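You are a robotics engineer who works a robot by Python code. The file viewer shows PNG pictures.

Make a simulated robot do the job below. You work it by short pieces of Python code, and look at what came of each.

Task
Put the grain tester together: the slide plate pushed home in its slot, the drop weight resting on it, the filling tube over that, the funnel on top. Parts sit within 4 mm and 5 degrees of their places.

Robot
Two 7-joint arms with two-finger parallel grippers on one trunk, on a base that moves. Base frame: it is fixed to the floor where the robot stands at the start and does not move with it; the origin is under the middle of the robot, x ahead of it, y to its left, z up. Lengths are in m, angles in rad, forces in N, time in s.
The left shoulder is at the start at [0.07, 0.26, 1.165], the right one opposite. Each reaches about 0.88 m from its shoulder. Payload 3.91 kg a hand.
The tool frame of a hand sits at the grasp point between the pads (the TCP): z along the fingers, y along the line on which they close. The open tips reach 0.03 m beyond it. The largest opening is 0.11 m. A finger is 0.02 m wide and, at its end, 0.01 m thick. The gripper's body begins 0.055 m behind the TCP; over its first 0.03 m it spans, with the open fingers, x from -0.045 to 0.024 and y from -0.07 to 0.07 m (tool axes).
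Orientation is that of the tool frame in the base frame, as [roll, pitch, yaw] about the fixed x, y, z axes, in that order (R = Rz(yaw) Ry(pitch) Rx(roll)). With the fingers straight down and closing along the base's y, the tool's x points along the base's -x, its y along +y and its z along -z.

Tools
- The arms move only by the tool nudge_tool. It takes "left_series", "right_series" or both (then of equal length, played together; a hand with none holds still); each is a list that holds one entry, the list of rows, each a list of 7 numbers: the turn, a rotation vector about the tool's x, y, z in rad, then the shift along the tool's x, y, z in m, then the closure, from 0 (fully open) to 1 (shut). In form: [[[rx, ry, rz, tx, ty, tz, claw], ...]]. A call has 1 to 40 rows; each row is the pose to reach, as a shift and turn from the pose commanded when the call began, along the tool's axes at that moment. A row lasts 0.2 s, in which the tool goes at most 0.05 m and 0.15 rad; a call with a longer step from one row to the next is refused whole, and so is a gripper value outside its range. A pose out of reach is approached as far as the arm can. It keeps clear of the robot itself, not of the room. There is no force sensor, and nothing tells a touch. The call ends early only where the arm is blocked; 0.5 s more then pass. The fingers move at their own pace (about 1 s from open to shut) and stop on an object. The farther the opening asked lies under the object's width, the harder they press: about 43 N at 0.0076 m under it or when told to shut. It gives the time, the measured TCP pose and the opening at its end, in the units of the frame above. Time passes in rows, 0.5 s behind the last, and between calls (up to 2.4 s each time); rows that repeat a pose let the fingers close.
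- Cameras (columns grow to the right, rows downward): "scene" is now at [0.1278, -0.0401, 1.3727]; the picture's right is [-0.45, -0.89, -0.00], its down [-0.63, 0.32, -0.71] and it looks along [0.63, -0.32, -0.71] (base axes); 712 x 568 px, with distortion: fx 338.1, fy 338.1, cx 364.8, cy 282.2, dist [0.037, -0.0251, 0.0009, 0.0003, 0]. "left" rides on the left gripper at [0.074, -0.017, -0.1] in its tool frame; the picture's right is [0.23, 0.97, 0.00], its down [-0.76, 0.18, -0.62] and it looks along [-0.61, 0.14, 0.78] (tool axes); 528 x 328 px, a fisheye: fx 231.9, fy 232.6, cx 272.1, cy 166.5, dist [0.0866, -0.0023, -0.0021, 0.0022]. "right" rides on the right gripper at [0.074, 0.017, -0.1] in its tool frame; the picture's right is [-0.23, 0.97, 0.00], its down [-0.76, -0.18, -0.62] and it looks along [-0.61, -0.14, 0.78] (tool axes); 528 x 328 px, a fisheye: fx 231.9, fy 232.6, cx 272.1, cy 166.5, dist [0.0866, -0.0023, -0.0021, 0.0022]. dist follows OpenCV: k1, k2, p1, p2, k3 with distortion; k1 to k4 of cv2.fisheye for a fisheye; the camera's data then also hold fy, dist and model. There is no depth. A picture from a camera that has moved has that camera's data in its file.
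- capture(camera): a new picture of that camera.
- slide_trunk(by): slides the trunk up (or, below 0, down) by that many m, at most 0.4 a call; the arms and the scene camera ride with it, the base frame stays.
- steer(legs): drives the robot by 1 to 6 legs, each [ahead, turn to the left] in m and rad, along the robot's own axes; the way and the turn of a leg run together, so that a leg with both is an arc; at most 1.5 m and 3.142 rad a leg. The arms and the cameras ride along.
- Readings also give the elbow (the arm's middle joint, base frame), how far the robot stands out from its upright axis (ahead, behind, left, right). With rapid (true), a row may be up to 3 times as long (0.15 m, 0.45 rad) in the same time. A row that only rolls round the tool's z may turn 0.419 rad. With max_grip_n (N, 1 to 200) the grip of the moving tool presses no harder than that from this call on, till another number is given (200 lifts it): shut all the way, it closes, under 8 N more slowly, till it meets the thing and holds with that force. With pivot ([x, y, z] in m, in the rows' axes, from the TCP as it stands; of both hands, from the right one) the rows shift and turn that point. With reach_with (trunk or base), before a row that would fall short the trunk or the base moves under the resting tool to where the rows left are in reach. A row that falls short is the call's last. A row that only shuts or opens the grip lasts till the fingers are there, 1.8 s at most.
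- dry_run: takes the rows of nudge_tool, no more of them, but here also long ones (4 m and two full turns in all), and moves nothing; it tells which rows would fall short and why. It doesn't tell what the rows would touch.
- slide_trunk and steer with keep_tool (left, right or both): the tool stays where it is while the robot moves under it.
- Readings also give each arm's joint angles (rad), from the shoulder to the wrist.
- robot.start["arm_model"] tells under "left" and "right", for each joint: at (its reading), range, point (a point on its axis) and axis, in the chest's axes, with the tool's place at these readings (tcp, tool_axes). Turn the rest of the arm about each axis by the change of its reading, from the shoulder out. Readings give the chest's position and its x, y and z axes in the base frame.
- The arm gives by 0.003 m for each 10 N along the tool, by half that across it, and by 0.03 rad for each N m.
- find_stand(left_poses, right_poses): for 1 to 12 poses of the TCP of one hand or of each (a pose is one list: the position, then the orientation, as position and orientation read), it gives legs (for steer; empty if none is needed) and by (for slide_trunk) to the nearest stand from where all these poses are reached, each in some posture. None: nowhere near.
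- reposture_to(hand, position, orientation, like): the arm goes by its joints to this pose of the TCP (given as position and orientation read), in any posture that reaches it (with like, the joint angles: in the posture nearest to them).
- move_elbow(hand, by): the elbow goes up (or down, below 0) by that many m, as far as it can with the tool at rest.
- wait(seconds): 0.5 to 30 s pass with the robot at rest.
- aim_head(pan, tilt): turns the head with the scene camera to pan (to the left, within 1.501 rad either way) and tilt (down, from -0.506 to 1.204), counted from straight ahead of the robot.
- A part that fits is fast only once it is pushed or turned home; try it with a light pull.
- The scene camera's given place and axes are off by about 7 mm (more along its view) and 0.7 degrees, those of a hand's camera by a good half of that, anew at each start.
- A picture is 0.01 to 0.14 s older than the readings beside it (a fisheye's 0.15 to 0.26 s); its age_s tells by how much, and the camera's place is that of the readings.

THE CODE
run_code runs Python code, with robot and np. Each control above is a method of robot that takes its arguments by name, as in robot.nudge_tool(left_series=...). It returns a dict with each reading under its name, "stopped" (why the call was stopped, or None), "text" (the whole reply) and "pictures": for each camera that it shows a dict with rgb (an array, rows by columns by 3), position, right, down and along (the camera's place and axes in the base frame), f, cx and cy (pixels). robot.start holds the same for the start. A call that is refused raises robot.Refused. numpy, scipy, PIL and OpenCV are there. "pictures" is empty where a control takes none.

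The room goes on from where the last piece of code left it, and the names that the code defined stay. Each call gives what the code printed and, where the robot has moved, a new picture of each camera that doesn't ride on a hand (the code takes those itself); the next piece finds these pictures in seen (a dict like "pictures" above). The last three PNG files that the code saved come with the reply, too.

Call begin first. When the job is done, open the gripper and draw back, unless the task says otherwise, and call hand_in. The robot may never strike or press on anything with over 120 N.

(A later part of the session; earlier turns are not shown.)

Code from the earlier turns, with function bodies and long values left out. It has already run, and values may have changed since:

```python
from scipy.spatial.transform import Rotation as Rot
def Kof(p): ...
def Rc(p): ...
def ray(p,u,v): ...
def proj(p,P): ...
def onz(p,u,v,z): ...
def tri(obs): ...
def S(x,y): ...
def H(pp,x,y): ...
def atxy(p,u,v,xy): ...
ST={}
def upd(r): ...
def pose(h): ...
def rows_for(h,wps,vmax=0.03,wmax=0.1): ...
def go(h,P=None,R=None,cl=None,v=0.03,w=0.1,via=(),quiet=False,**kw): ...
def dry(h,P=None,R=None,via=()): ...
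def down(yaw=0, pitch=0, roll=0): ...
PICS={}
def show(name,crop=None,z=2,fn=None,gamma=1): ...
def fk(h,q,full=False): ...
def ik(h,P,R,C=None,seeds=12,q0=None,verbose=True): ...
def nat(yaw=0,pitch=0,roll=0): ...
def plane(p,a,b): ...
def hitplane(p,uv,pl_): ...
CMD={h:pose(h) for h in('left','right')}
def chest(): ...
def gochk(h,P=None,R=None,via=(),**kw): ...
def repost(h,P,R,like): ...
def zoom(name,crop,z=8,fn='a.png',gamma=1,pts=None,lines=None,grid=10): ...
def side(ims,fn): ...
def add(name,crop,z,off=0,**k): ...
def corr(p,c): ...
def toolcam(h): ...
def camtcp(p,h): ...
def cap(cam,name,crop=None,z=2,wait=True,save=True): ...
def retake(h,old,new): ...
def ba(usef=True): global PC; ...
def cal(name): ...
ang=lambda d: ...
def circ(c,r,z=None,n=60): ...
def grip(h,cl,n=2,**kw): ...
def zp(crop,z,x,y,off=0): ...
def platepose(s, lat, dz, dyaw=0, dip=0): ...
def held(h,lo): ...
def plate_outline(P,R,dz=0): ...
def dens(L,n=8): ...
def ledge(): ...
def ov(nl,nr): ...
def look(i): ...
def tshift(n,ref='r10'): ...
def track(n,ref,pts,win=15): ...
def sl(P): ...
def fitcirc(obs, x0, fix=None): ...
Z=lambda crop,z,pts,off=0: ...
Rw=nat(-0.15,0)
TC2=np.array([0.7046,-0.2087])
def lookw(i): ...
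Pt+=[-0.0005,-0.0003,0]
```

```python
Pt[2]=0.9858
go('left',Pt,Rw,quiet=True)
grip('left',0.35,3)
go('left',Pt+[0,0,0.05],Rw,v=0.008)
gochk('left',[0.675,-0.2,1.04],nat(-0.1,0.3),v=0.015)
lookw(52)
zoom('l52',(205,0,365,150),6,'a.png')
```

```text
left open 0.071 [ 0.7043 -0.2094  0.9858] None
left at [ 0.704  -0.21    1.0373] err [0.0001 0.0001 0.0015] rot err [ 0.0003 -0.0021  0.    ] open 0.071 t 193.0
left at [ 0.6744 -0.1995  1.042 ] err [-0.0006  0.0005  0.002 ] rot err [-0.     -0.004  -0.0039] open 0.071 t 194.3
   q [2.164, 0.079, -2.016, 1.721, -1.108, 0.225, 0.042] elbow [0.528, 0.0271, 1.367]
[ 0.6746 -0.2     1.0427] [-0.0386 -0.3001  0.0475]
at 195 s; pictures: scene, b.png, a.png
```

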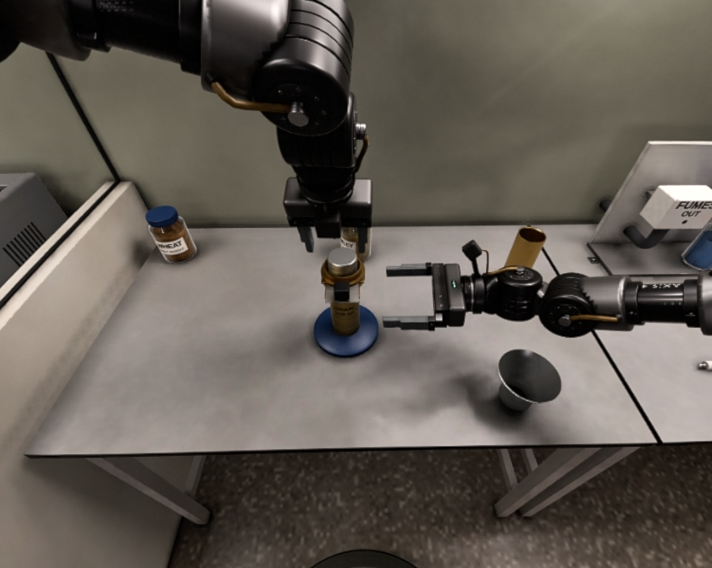

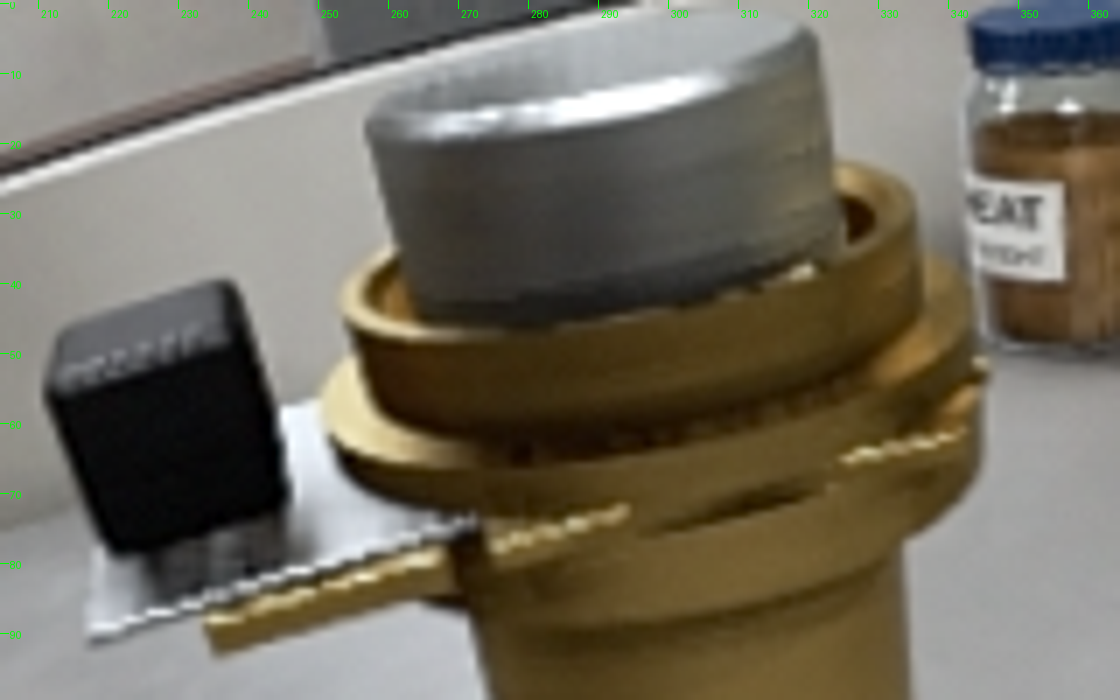

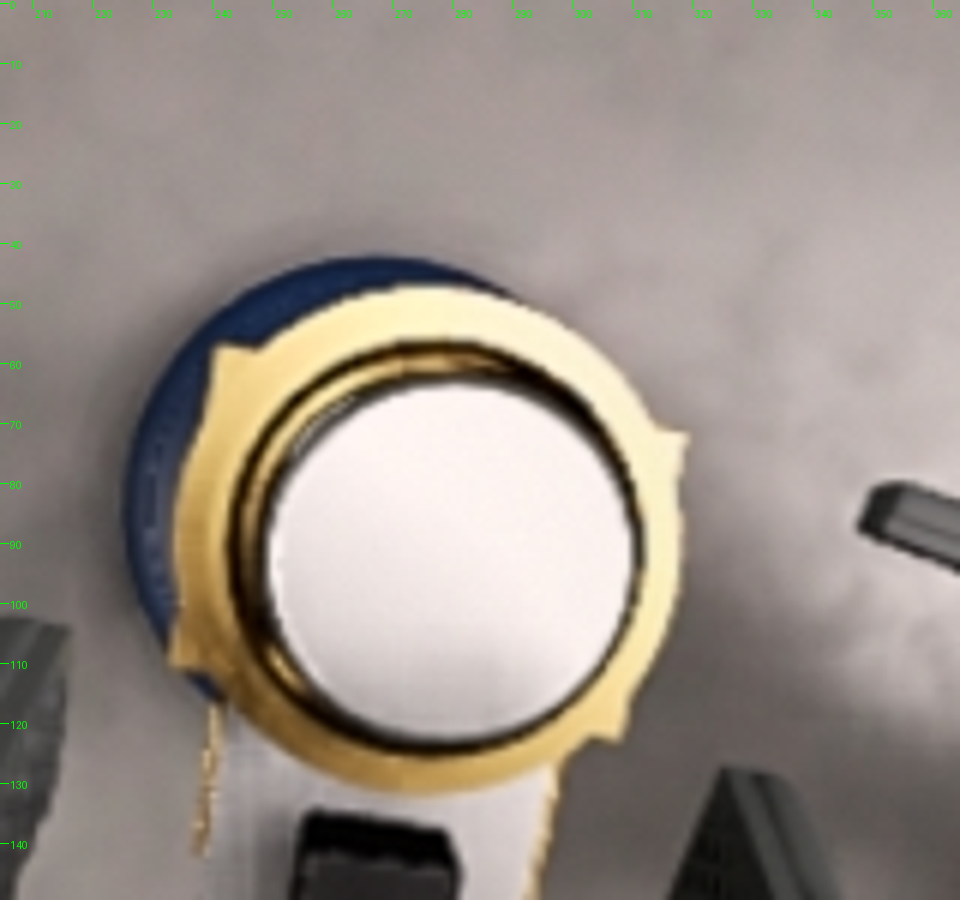

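```python
wt=fitcirc([(cal('l52'),Z((205,0),6,[(263,555),(450,378),(640,555),(450,748),(318,428),(583,428),(580,693),(320,693)])),
  (cal('r52'),Z((205,0),7,[(364,125),(818,35),(560,133),(440,143),(700,100)]))],[.7047,-.209,.972,.025])
gochk('left',[0.64,-0.15,1.05],nat(-0.6,0.6),v=0.02,cl=0)
gochk('left',[0.635,-0.125,1.0],nat(-0.85,0.95),v=0.02)
cap('left','l53')
gochk('right',[0.69,-0.50,1.02],nat(0.6,1.0),via=[([0.655,-0.38,0.96],nat(1.35,1.35))],v=0.025)
gochk('right',[0.75,-0.60,0.96],nat(-0.1,0.9),v=0.025)
cap('right','r53')
```

```text
[ 0.7046 -0.2099  0.9724  0.0255] rms 0.4
left at [ 0.6404 -0.1496  1.0499] err [ 0.0004  0.0004 -0.0001] rot err [-0.0012  0.002  -0.0015] open 0.1098 t 196.4
   q [2.185, 0.414, -1.993, 2.187, -0.922, -0.199, -0.328] elbow [0.5183, 0.1526, 1.3617]
left at [ 0.6346 -0.1241  1.0007] err [-0.0004  0.0009  0.0007] rot err [ 0.0021 -0.004  -0.0038] open 0.1098 t 197.9
   q [1.836, 0.777, -1.965, 2.335, -0.497, -0.597, -1.075] elbow [0.5142, 0.271, 1.2258]
right at [ 0.6877 -0.5003  1.024 ] err [-0.0023 -0.0003  0.004 ] rot err [-0.0013 -0.0082  0.0011] open 0.11 t 201.3
   q [1.941, 1.025, -2.103, 2.054, -0.326, -0.218, -1.351] elbow [0.3469, -0.7925, 1.2296]
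right at [ 0.7479 -0.6027  0.963 ] err [-0.0021 -0.0027  0.003 ] rot err [ 0.0002 -0.002  -0.0005] open 0.11 t 203.4
   q [1.861, 0.86, -2.126, 1.859, -0.621, -0.634, -0.766] elbow [0.4018, -0.757, 1.2257]
at 204 s; pictures: scene, l53.png, r53.png
```

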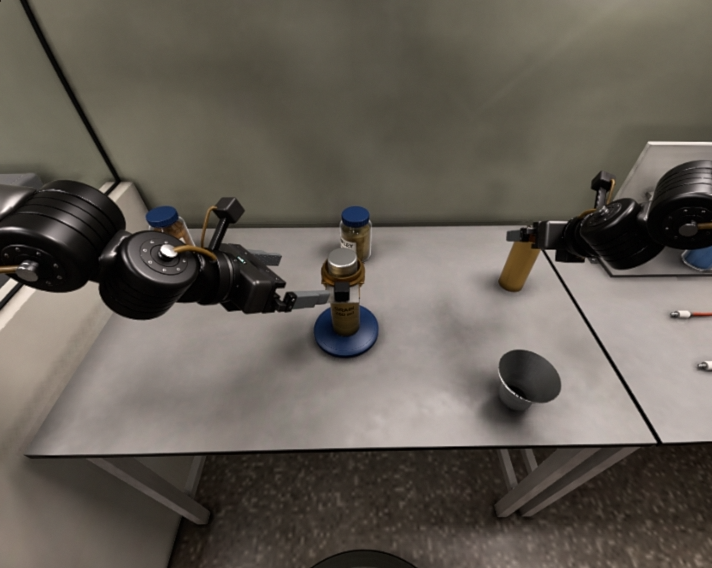

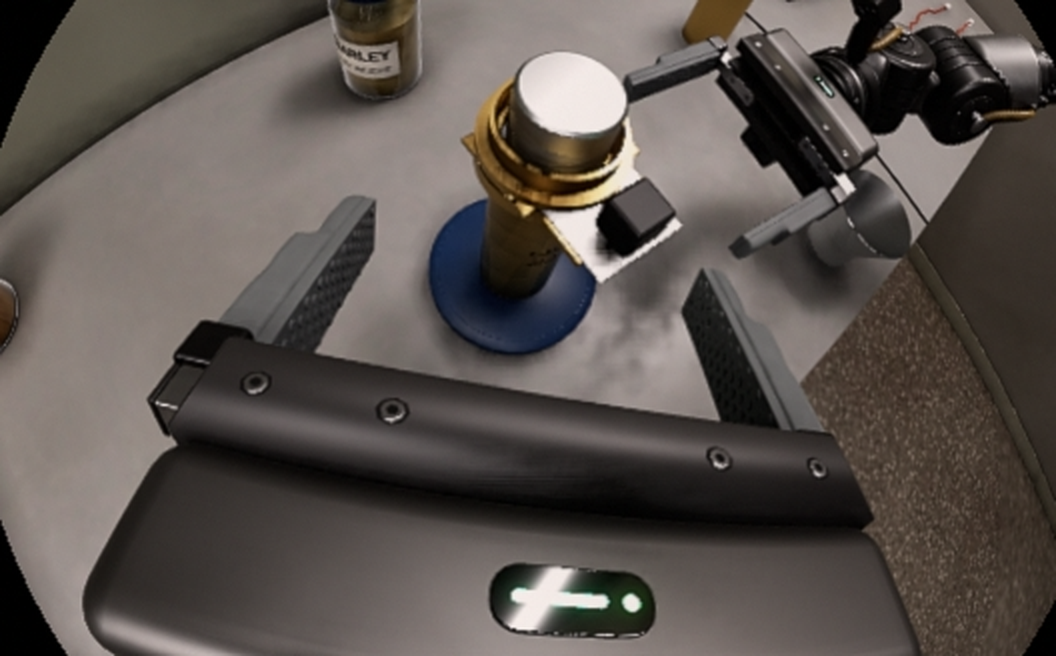

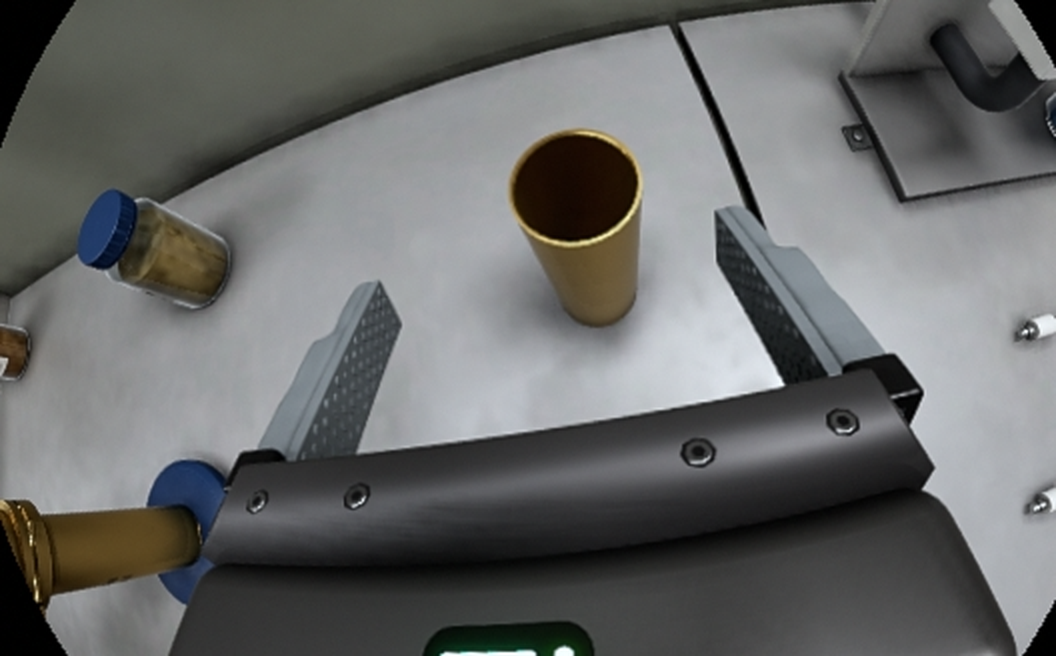

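```python
gochk('right',[0.79,-0.61,0.985],nat(0.1,0.45),v=0.02)
cap('right','r54',save=False)
gochk('right',[0.745,-0.625,0.91],nat(0.15,1.15),via=[([0.74,-0.62,0.97],nat(0.1,0.8))],v=0.02)
cap('right','r55',save=False)
zoom('r53',(240,55,340,175),8,'a.png',gamma=.8)
zoom('r54',(215,30,365,170),7,'b.png',gamma=.7)
zoom('r55',(230,30,370,210),6,'c.png',gamma=.8)
```

```text
right at [ 0.7859 -0.6114  0.9865] err [-0.0041 -0.0014  0.0015] rot err [-0.0034  0.0017  0.0004] open 0.11 t 205.2
   q [1.958, 0.632, -2.152, 1.34, -0.908, 0.145, -0.986] elbow [0.4491, -0.6948, 1.2692]
right at [ 0.743  -0.6267  0.9113] err [-0.002  -0.0017  0.0013] rot err [-0.0026 -0.0034 -0.0029] open 0.11 t 208.4
   q [1.569, 1.056, -2.126, 1.801, 0.134, -0.487, -1.491] elbow [0.3468, -0.7991, 1.1452]
at 209 s; pictures: scene, a.png, b.png, c.png
```

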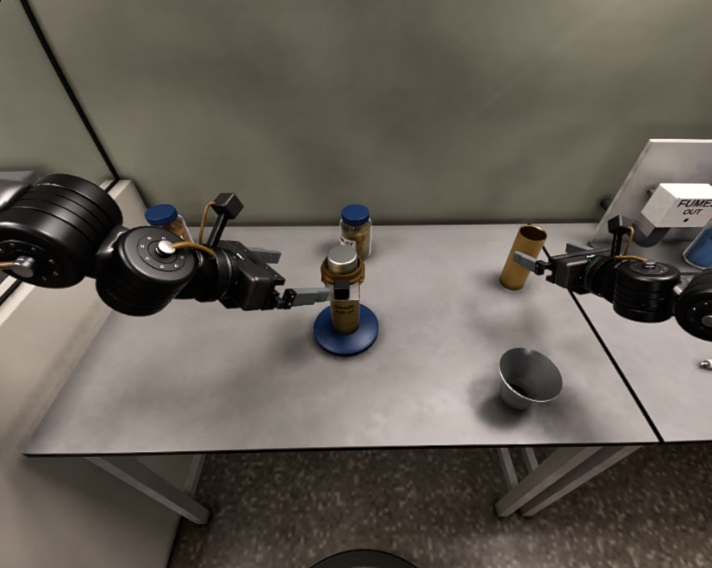

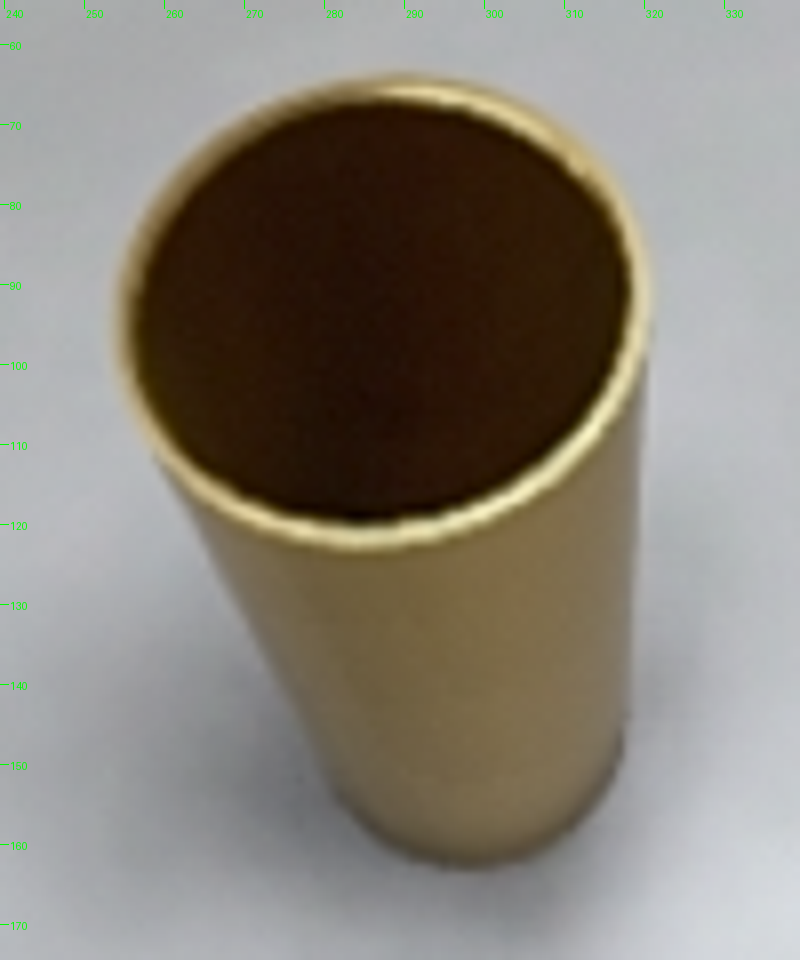

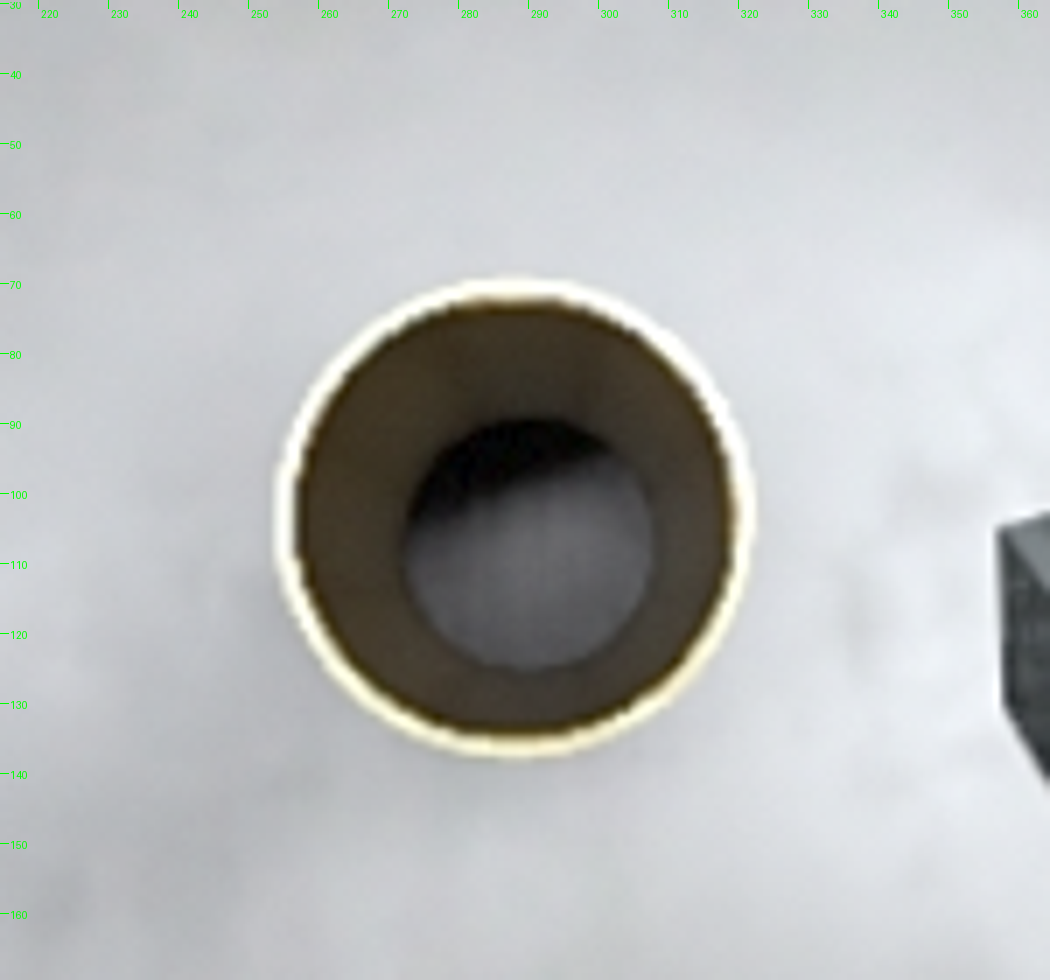

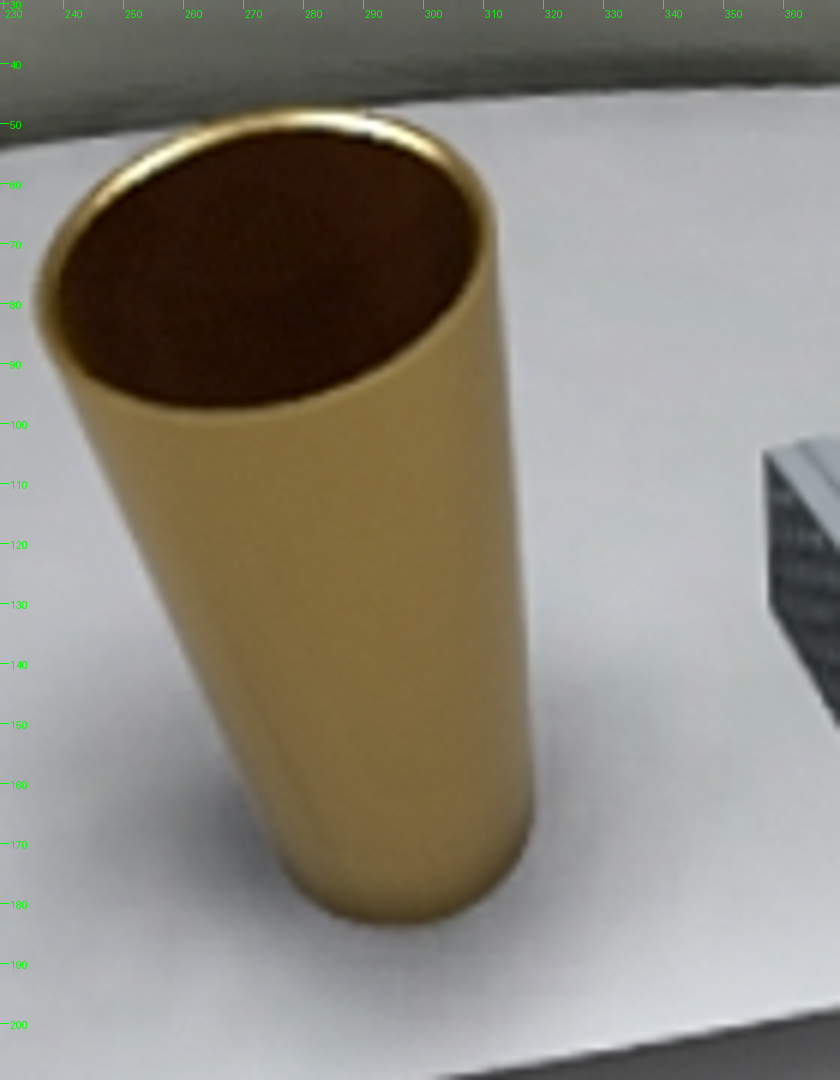

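```python
tb=fitcirc([(cal('r53'),Z((240,55),8,[(112,320),(400,74),(655,295),(365,551),(200,150),(575,145),(575,470),(190,488)])),
 (cal('r54'),Z((215,30),7,[(272,515),(515,276),(757,515),(515,759),(343,346),(686,346),(686,688),(343,688)])),
 (cal('r55'),Z((230,30),6,[(33,300),(300,104),(497,225),(220,421),(120,170),(430,130),(400,370)]))],[.825,-.62,.9,.029])
tbi=fitcirc([(cal('r54'),Z((215,30),7,[(296,515),(515,299),(734,515),(515,736)]))],tb,fix={2:tb[2]})
tbb=fitcirc([(cal('r53'),Z((240,55),8,[(470,870),(370,835),(580,825)])),(cal('r55'),Z((230,30),6,[(395,927),(310,895),(500,885)]))],[tb[0],tb[1],.757,tb[3]],fix={3:tb[3]})
tbb2=fitcirc([(cal('r54'),Z((215,30),7,[(404,545),(530,418),(655,545),(530,670)]))],[tb[0],tb[1],.757,.026],fix={2:.7575})
TP=0.6
for yw in(0.0,0.3):
    ik('right',[tb[0]-0.008,tb[1],tb[2]-0.025],nat(yw,TP),seeds=1,q0=ST['right_joint angles'])
for yw in(0.3,0.6,0.9):
    ik('right',[0.70,-0.213,1.12],nat(yw,TP),seeds=1,q0=ST['right_joint angles'])
```

```text
[ 0.8192 -0.6216  0.9079  0.0293] rms 0.71
[ 0.819  -0.6208  0.9079  0.0266] rms 0.08
[ 0.8208 -0.6219  0.7557  0.0293] rms 0.2
[ 0.8186 -0.6204  0.7575  0.0267] rms 0.01
   right [ 1.45  0.72 -1.54  1.26 -0.93 -0.31 -1.23] margin 0.53 elbow [ 0.45 -0.72  1.12]
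   right [ 1.45  0.75 -1.55  1.19 -0.88 -0.08 -1.56] margin 0.58 elbow [ 0.44 -0.72  1.13]
   right [ 2.22  0.03 -1.87  1.64 -1.05  0.05 -0.27] margin 0.42 elbow [ 0.47 -0.47  1.38]
   right [ 2.14  0.14 -1.79  1.65 -0.99  0.08 -0.63] margin 0.48 elbow [ 0.49 -0.52  1.36]
   right [ 2.06  0.2  -1.73  1.6  -0.94  0.19 -0.99] margin 0.52 elbow [ 0.49 -0.54  1.33]
at 209 s; pictures: none, as the robot has not moved
```

```python
Rt=nat(0.15,TP)
G=np.array([0.819,-0.621,0.873]);Pg=G-Rt.apply([0,0,0.008])
off=np.array([0.0025,0.0015,-0.0015])
gochk('right',Pg-Rt.apply([0,0,0.08])+off,Rt,via=[([0.74,-0.627,0.95],nat(0.15,0.9))],v=0.02)
gochk('right',Pg+off,Rt,v=0.01)
cap('right','r56');q=cal('r56')
zoom('r56',(180,20,400,200),5,'a.png',gamma=.7,pts=proj(q,np.vstack([circ(tb,0.029,n=24),circ(tb,0.0265,0.7575,n=24)])))
print(Pg,camtcp(PICS['r56'],'right')[0])
```

```text
right at [ 0.771  -0.627   0.9464] err [-0.0014 -0.0001  0.0023] rot err [ 0.0008 -0.0019 -0.0067] open 0.11 t 210.6
   q [1.862, 0.806, -2.086, 1.517, -0.745, -0.066, -1.07] elbow [0.4152, -0.741, 1.2279]
right at [ 0.8147 -0.6218  0.8794] err [-0.0023 -0.0016  0.0013] rot err [ 0.0016 -0.0018 -0.0051] open 0.11 t 212.8
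   q [1.698, 0.674, -2.112, 1.269, -0.6, -0.019, -1.127] elbow [0.4582, -0.7058, 1.1827]
[ 0.8145 -0.6217  0.8796] [ 0.8142 -0.6228  0.8794]
at 213 s; pictures: scene, r56.png, a.png
```

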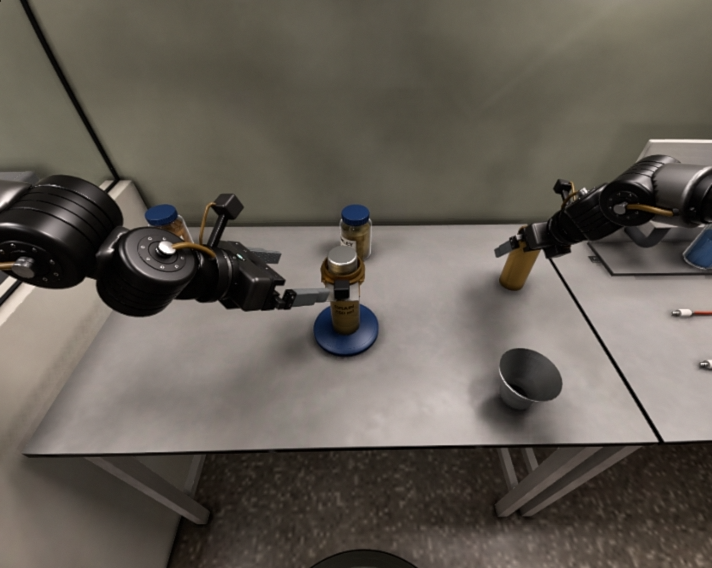

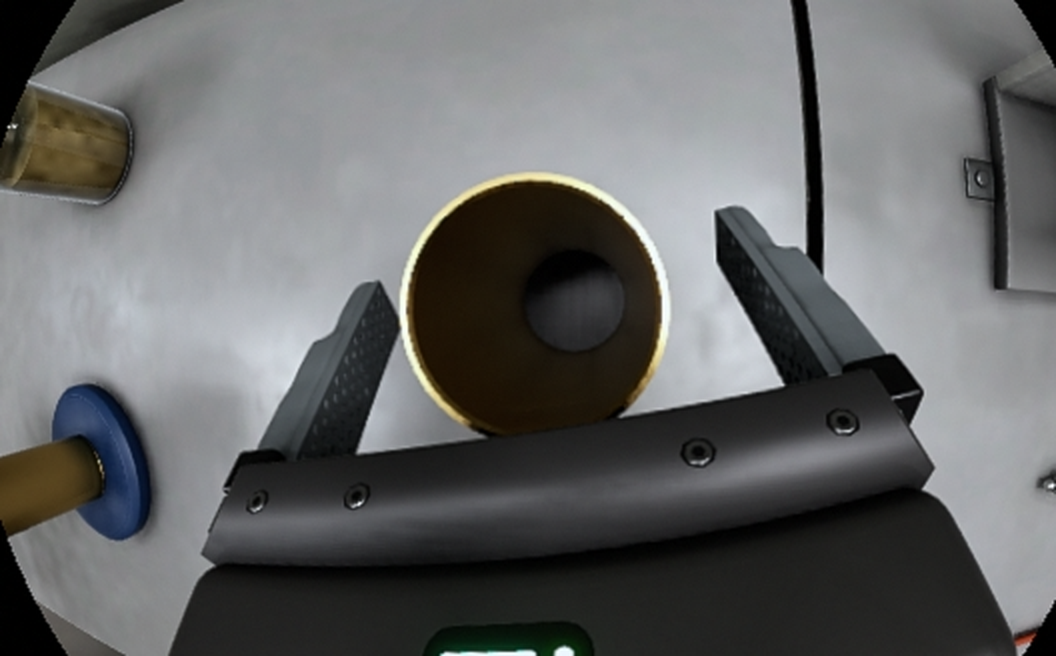

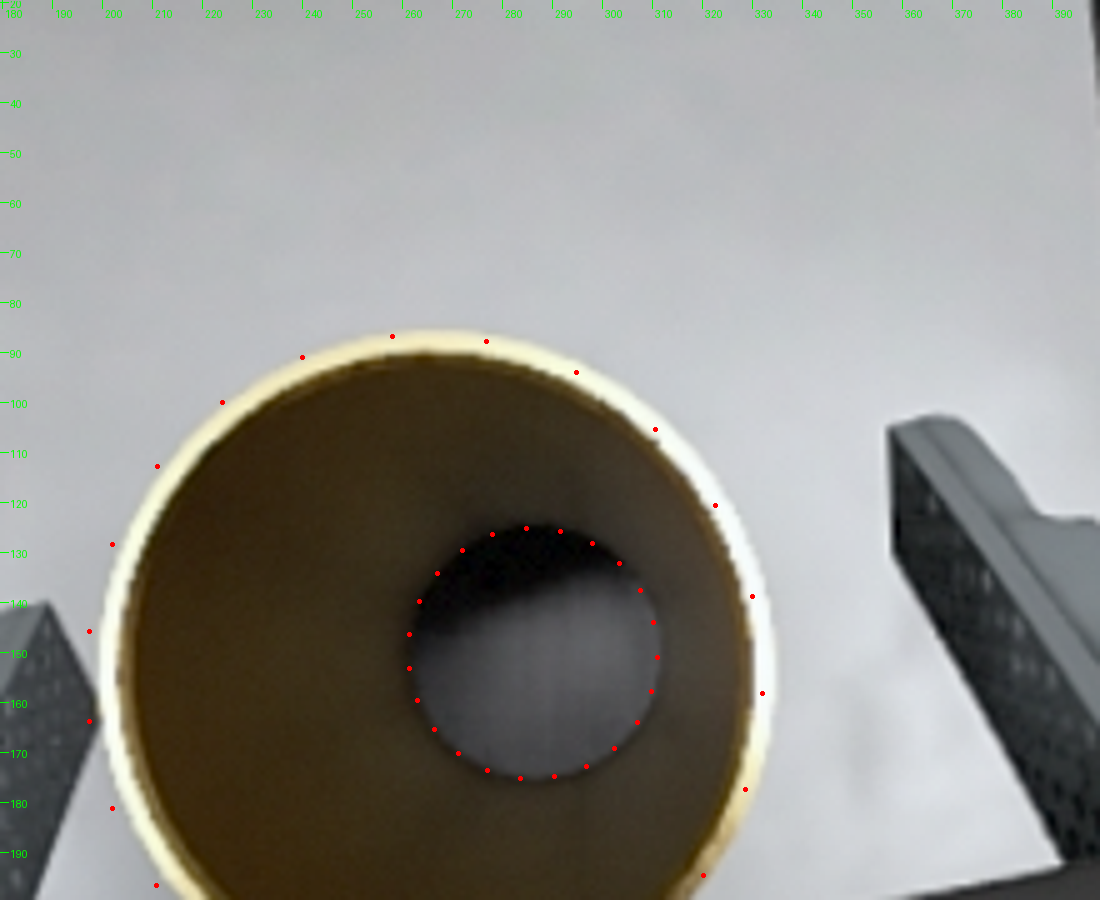

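```python
grip('right',0.4,2)
grip('right',1.0,3)
cap('right','r57',save=False);zoom('r57',(180,60,360,240),5,'a.png',gamma=.6)
P0=CMD['right'][0].copy()
go('right',P0+[0,0,0.012],v=0.004)
upd(robot.wait(seconds=2))
go('right',P0+[-0.015,0.015,0.03],v=0.008)
cap('right','r58',save=False);zoom('r58',(180,60,360,240),5,'b.png',gamma=.6)
print(camtcp(PICS['r57'],'right')[0],ST['right_opening'])
```

```text
right open 0.0662 [ 0.8151 -0.6221  0.8791] None
right open 0.0575 [ 0.8148 -0.6217  0.8789] None
right at [ 0.8157 -0.6217  0.8923] err [-0.0013 -0.0015  0.0022] rot err [ 0.0003  0.0011 -0.0077] open 0.0575 t 217.5
right at [ 0.8006 -0.6054  0.9099] err [-0.0014 -0.0002  0.0018] rot err [ 0.0003  0.0011 -0.0077] open 0.0575 t 220.8
[ 0.8145 -0.6223  0.8793] 0.0575
at 221 s; pictures: scene, a.png, b.png
```

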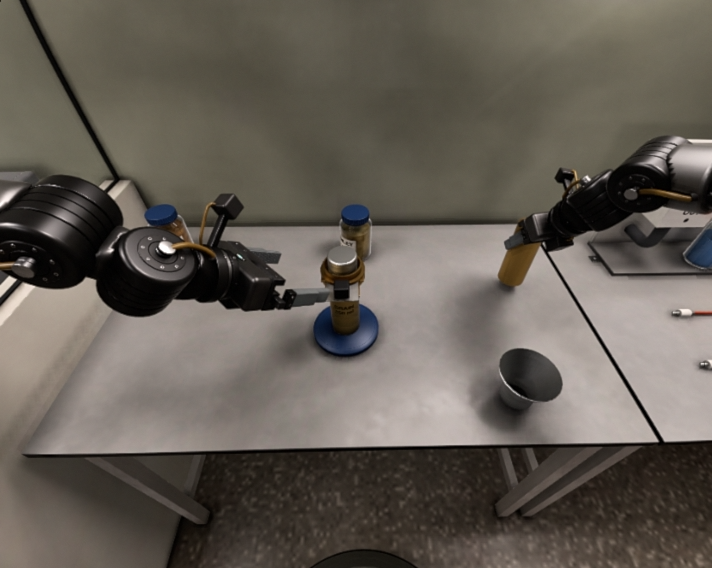

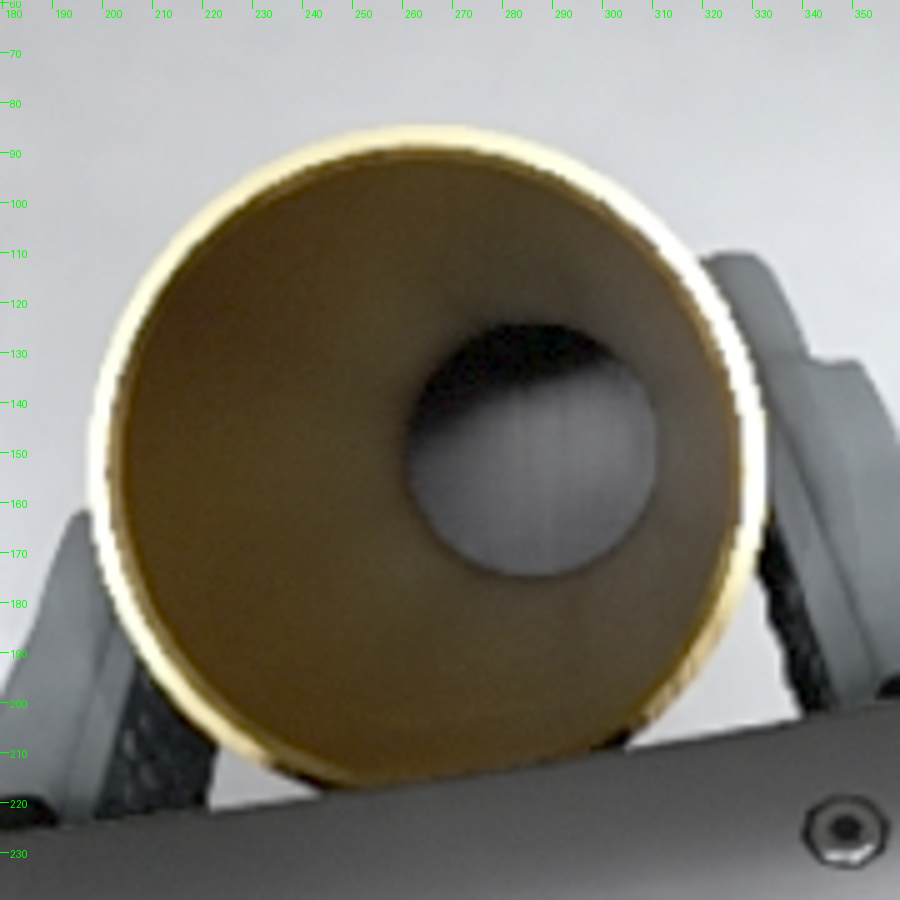

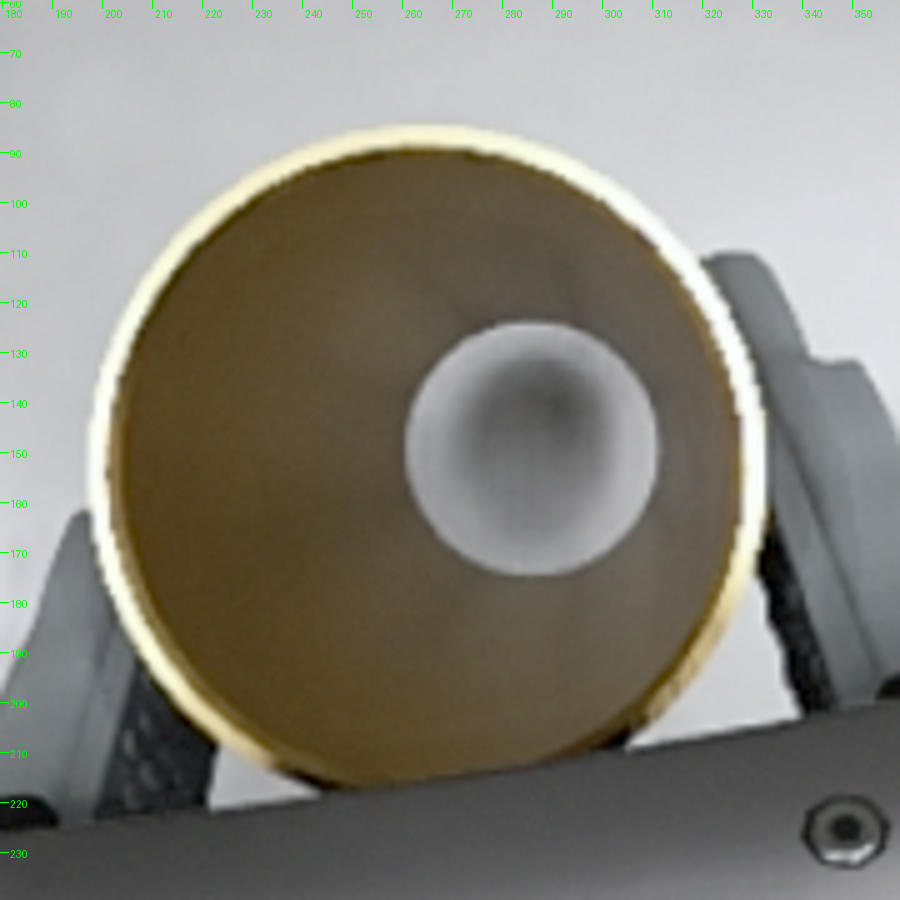

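```python
q=cal('r57');Pc,Rr=camtcp(PICS['r57'],'right')
b_=fitcirc([(q,Z((180,60),5,[(405,448),(532,321),(658,448),(532,576)]))],[.819,-.621,.7575,.0265],fix={2:.7575})
t_=fitcirc([(q,Z((180,60),5,[(86,465),(425,123),(768,460),(185,222),(668,222),(185,705),(668,700)]))],[.819,-.621,.9079,.029],fix={2:.9079})
BT=Rr.inv().apply(b_[:3]-Pc);RT0=Rr
def tubepose(xy,z,yaw):
    R=Rot.from_euler('z',yaw-0.15)*Rt
    return np.r_[xy,z]-R.apply(BT),R
TT=np.array([0.7046,-0.2092])
for xy,z,yw in[([0.79,-0.55,0.88],None,0.2),([0.76,-0.42,1.0],None,0.4),([TT[0],TT[1],1.005],None,0.7)]:
    P,R=tubepose(xy[:2],xy[2],yw);gochk('right',P,R,v=0.013);held('right',0.05)
P,R=tubepose(TT,0.987,0.7);gochk('right',P,R,v=0.004)
def lookt(i):
    cap('left','l%d'%i,save=False);cap('right','r%d'%i,save=False,wait=False)
    Pc,Rr=camtcp(PICS['r%d'%i],'right');b=Pc+Rr.apply(BT);ax=(Rr*RT0.inv()).apply([0,0,1]);print('bottom',b,'axis',ax)
    zoom('r%d'%i,(245,110,325,190),11,'a.png',gamma=.8)
    zoom('l%d'%i,(220,0,345,120),8,'b.png',gamma=.8)
    return b
b=lookt(59)
```

```text
[ 0.8202 -0.6209  0.7575  0.0269] rms 0.03
[ 0.8209 -0.6214  0.9079  0.029 ] rms 0.49
right at [ 0.7834 -0.5525  1.0053] err [-0.001  -0.0009  0.0035] rot err [-0.0007 -0.0032 -0.0049] open 0.0575 t 223.5
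   q [1.965, 0.674, -2.051, 1.552, -0.848, -0.037, -0.944] elbow [0.4386, -0.7052, 1.2657]
right at [ 0.7521 -0.4232  1.1237] err [-0.0028 -0.0005  0.0019] rot err [-0.0015 -0.0061 -0.0036] open 0.0575 t 227.2
   q [2.147, 0.503, -1.915, 1.634, -1.0, 0.113, -0.84] elbow [0.4452, -0.6492, 1.3444]
right at [ 0.7002 -0.2146  1.126 ] err [-0.0003 -0.0013 -0.0008] rot err [ 0.0003 -0.0037 -0.0045] open 0.0575 t 231.2
   q [2.136, 0.161, -1.791, 1.634, -0.951, 0.129, -0.742] elbow [0.486, -0.523, 1.3571]
right at [ 0.6989 -0.2123  1.1087] err [-0.0016  0.001  -0.0001] rot err [-0.001  -0.0047 -0.0046] open 0.0575 t 232.5
   q [2.119, 0.161, -1.812, 1.658, -0.927, 0.096, -0.731] elbow [0.4881, -0.5239, 1.351]
bottom [ 0.7028 -0.2091  0.9879] axis [-0.0033  0.0003  1.    ]
at 233 s; pictures: scene, a.png, b.png
```

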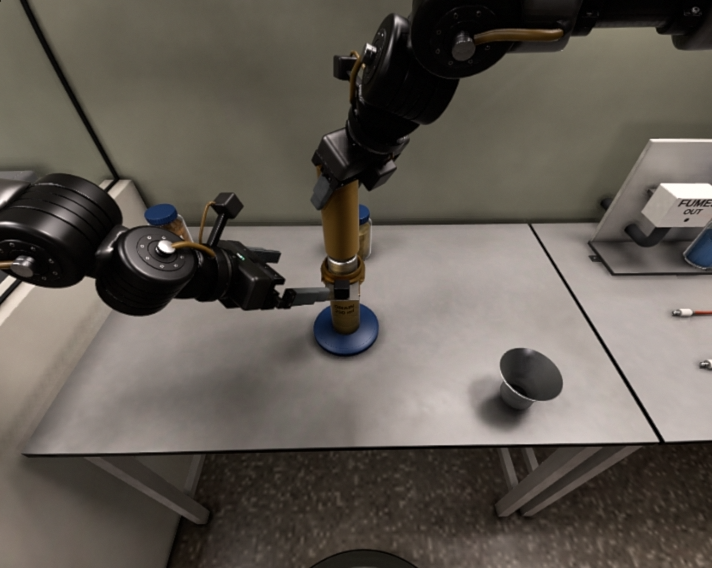

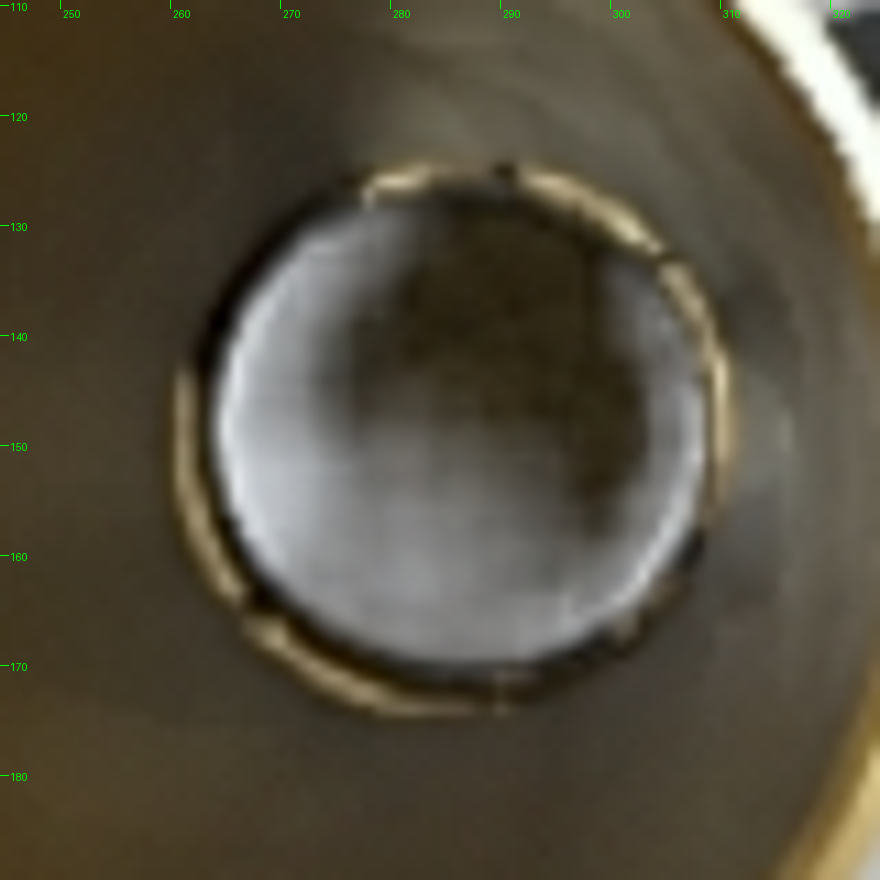

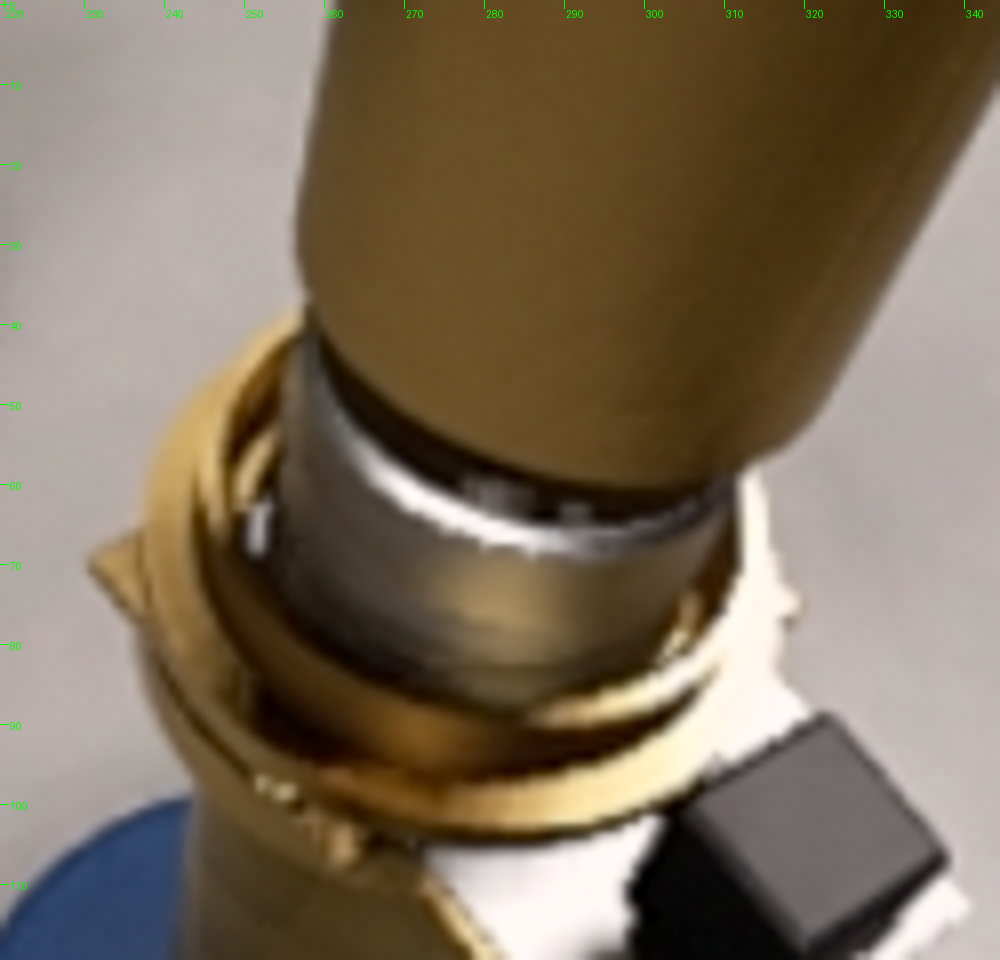

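```python
def woff(i,xy,zb):
    q=cal('r%d'%i);a=onz(q,*zp((180,60),5,532,448.5),zb);c=onz(q,*zp((245,110),11,*xy),0.971);return (c-a)[:2]
d=woff(59,(458,428),0.988);print(d)
TT=TT+d
P,R=tubepose(TT,0.9745,0.7);go('right',P,R,v=0.003)
b=lookt(60)
```

```text
[0.0002 0.0011]
right at [ 0.7005 -0.2128  1.0975] err [-0.0002 -0.0006  0.0012] rot err [-0.0004 -0.0016 -0.0009] open 0.0575 t 234.3
bottom [ 0.7044 -0.2087  0.9766] axis [-0.0027  0.0007  1.    ]
at 235 s; pictures: scene, a.png, b.png
```

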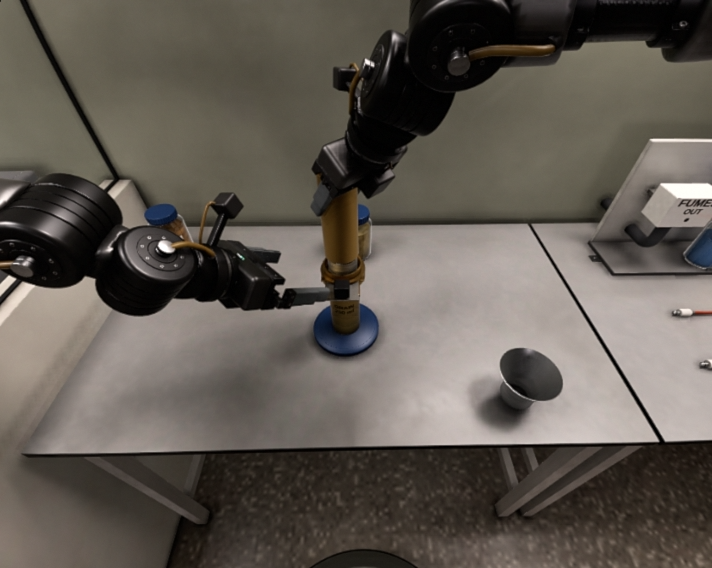

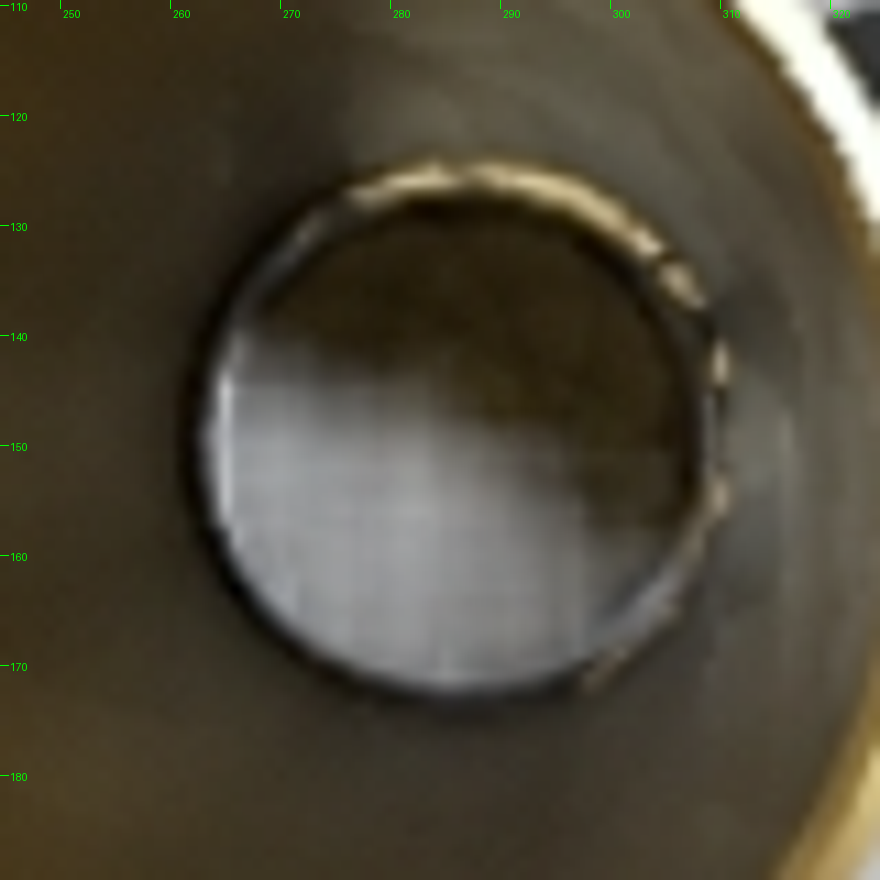

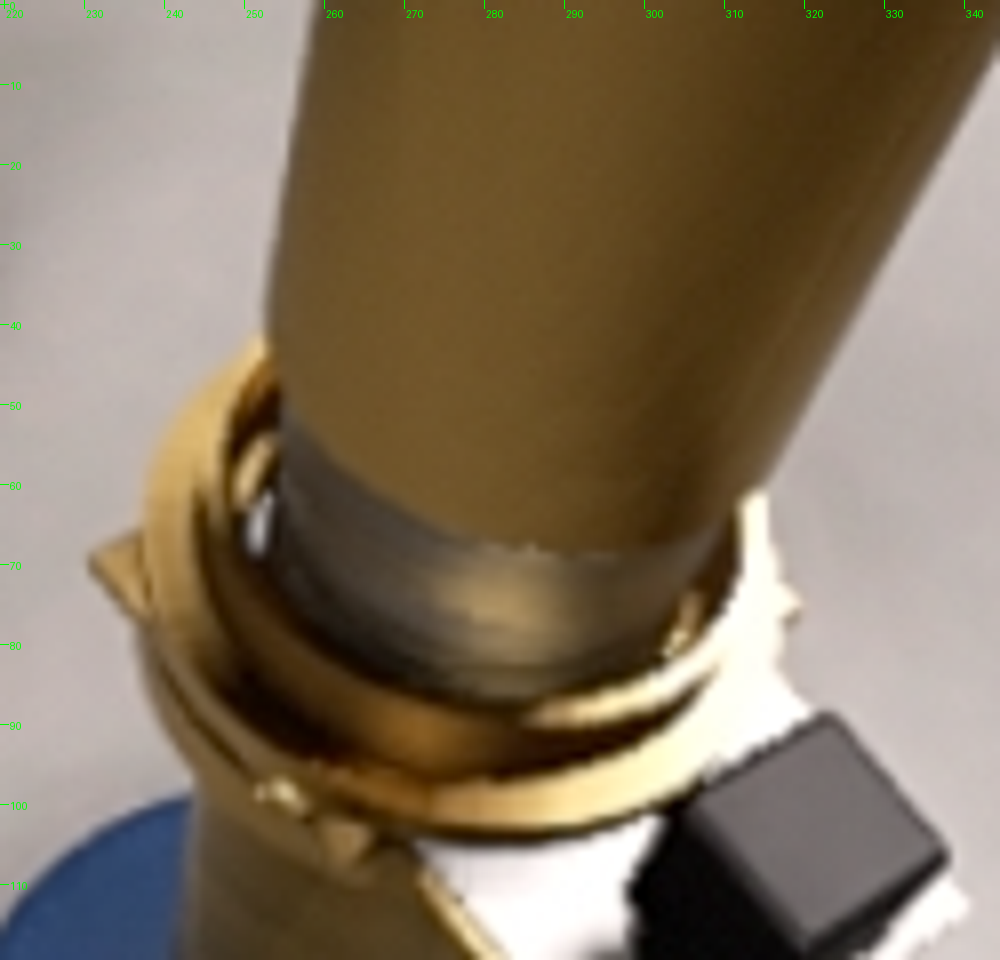

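```python
P,R=tubepose(TT,0.964,0.7);go('right',P,R,v=0.002)
b=lookt(61)
if b[2]<0.9675:
    P,R=tubepose(TT,0.954,0.7);go('right',P,R,v=0.002)
    b=lookt(62)
```

```text
right at [ 0.7    -0.2132  1.0869] err [-0.0007 -0.001   0.0011] rot err [-0.0016 -0.0027 -0.004 ] open 0.0575 t 236.2
bottom [ 0.7039 -0.2101  0.9661] axis [-0.0028  0.0008  1.    ]
right at [ 0.6998 -0.2127  1.0768] err [-0.0009 -0.0005  0.001 ] rot err [-0.0016 -0.0027 -0.004 ] open 0.0575 t 238.1
bottom [ 0.7032 -0.2083  0.9564] axis [-0.0035  0.0009  1.    ]
at 239 s; pictures: scene, a.png, b.png
```

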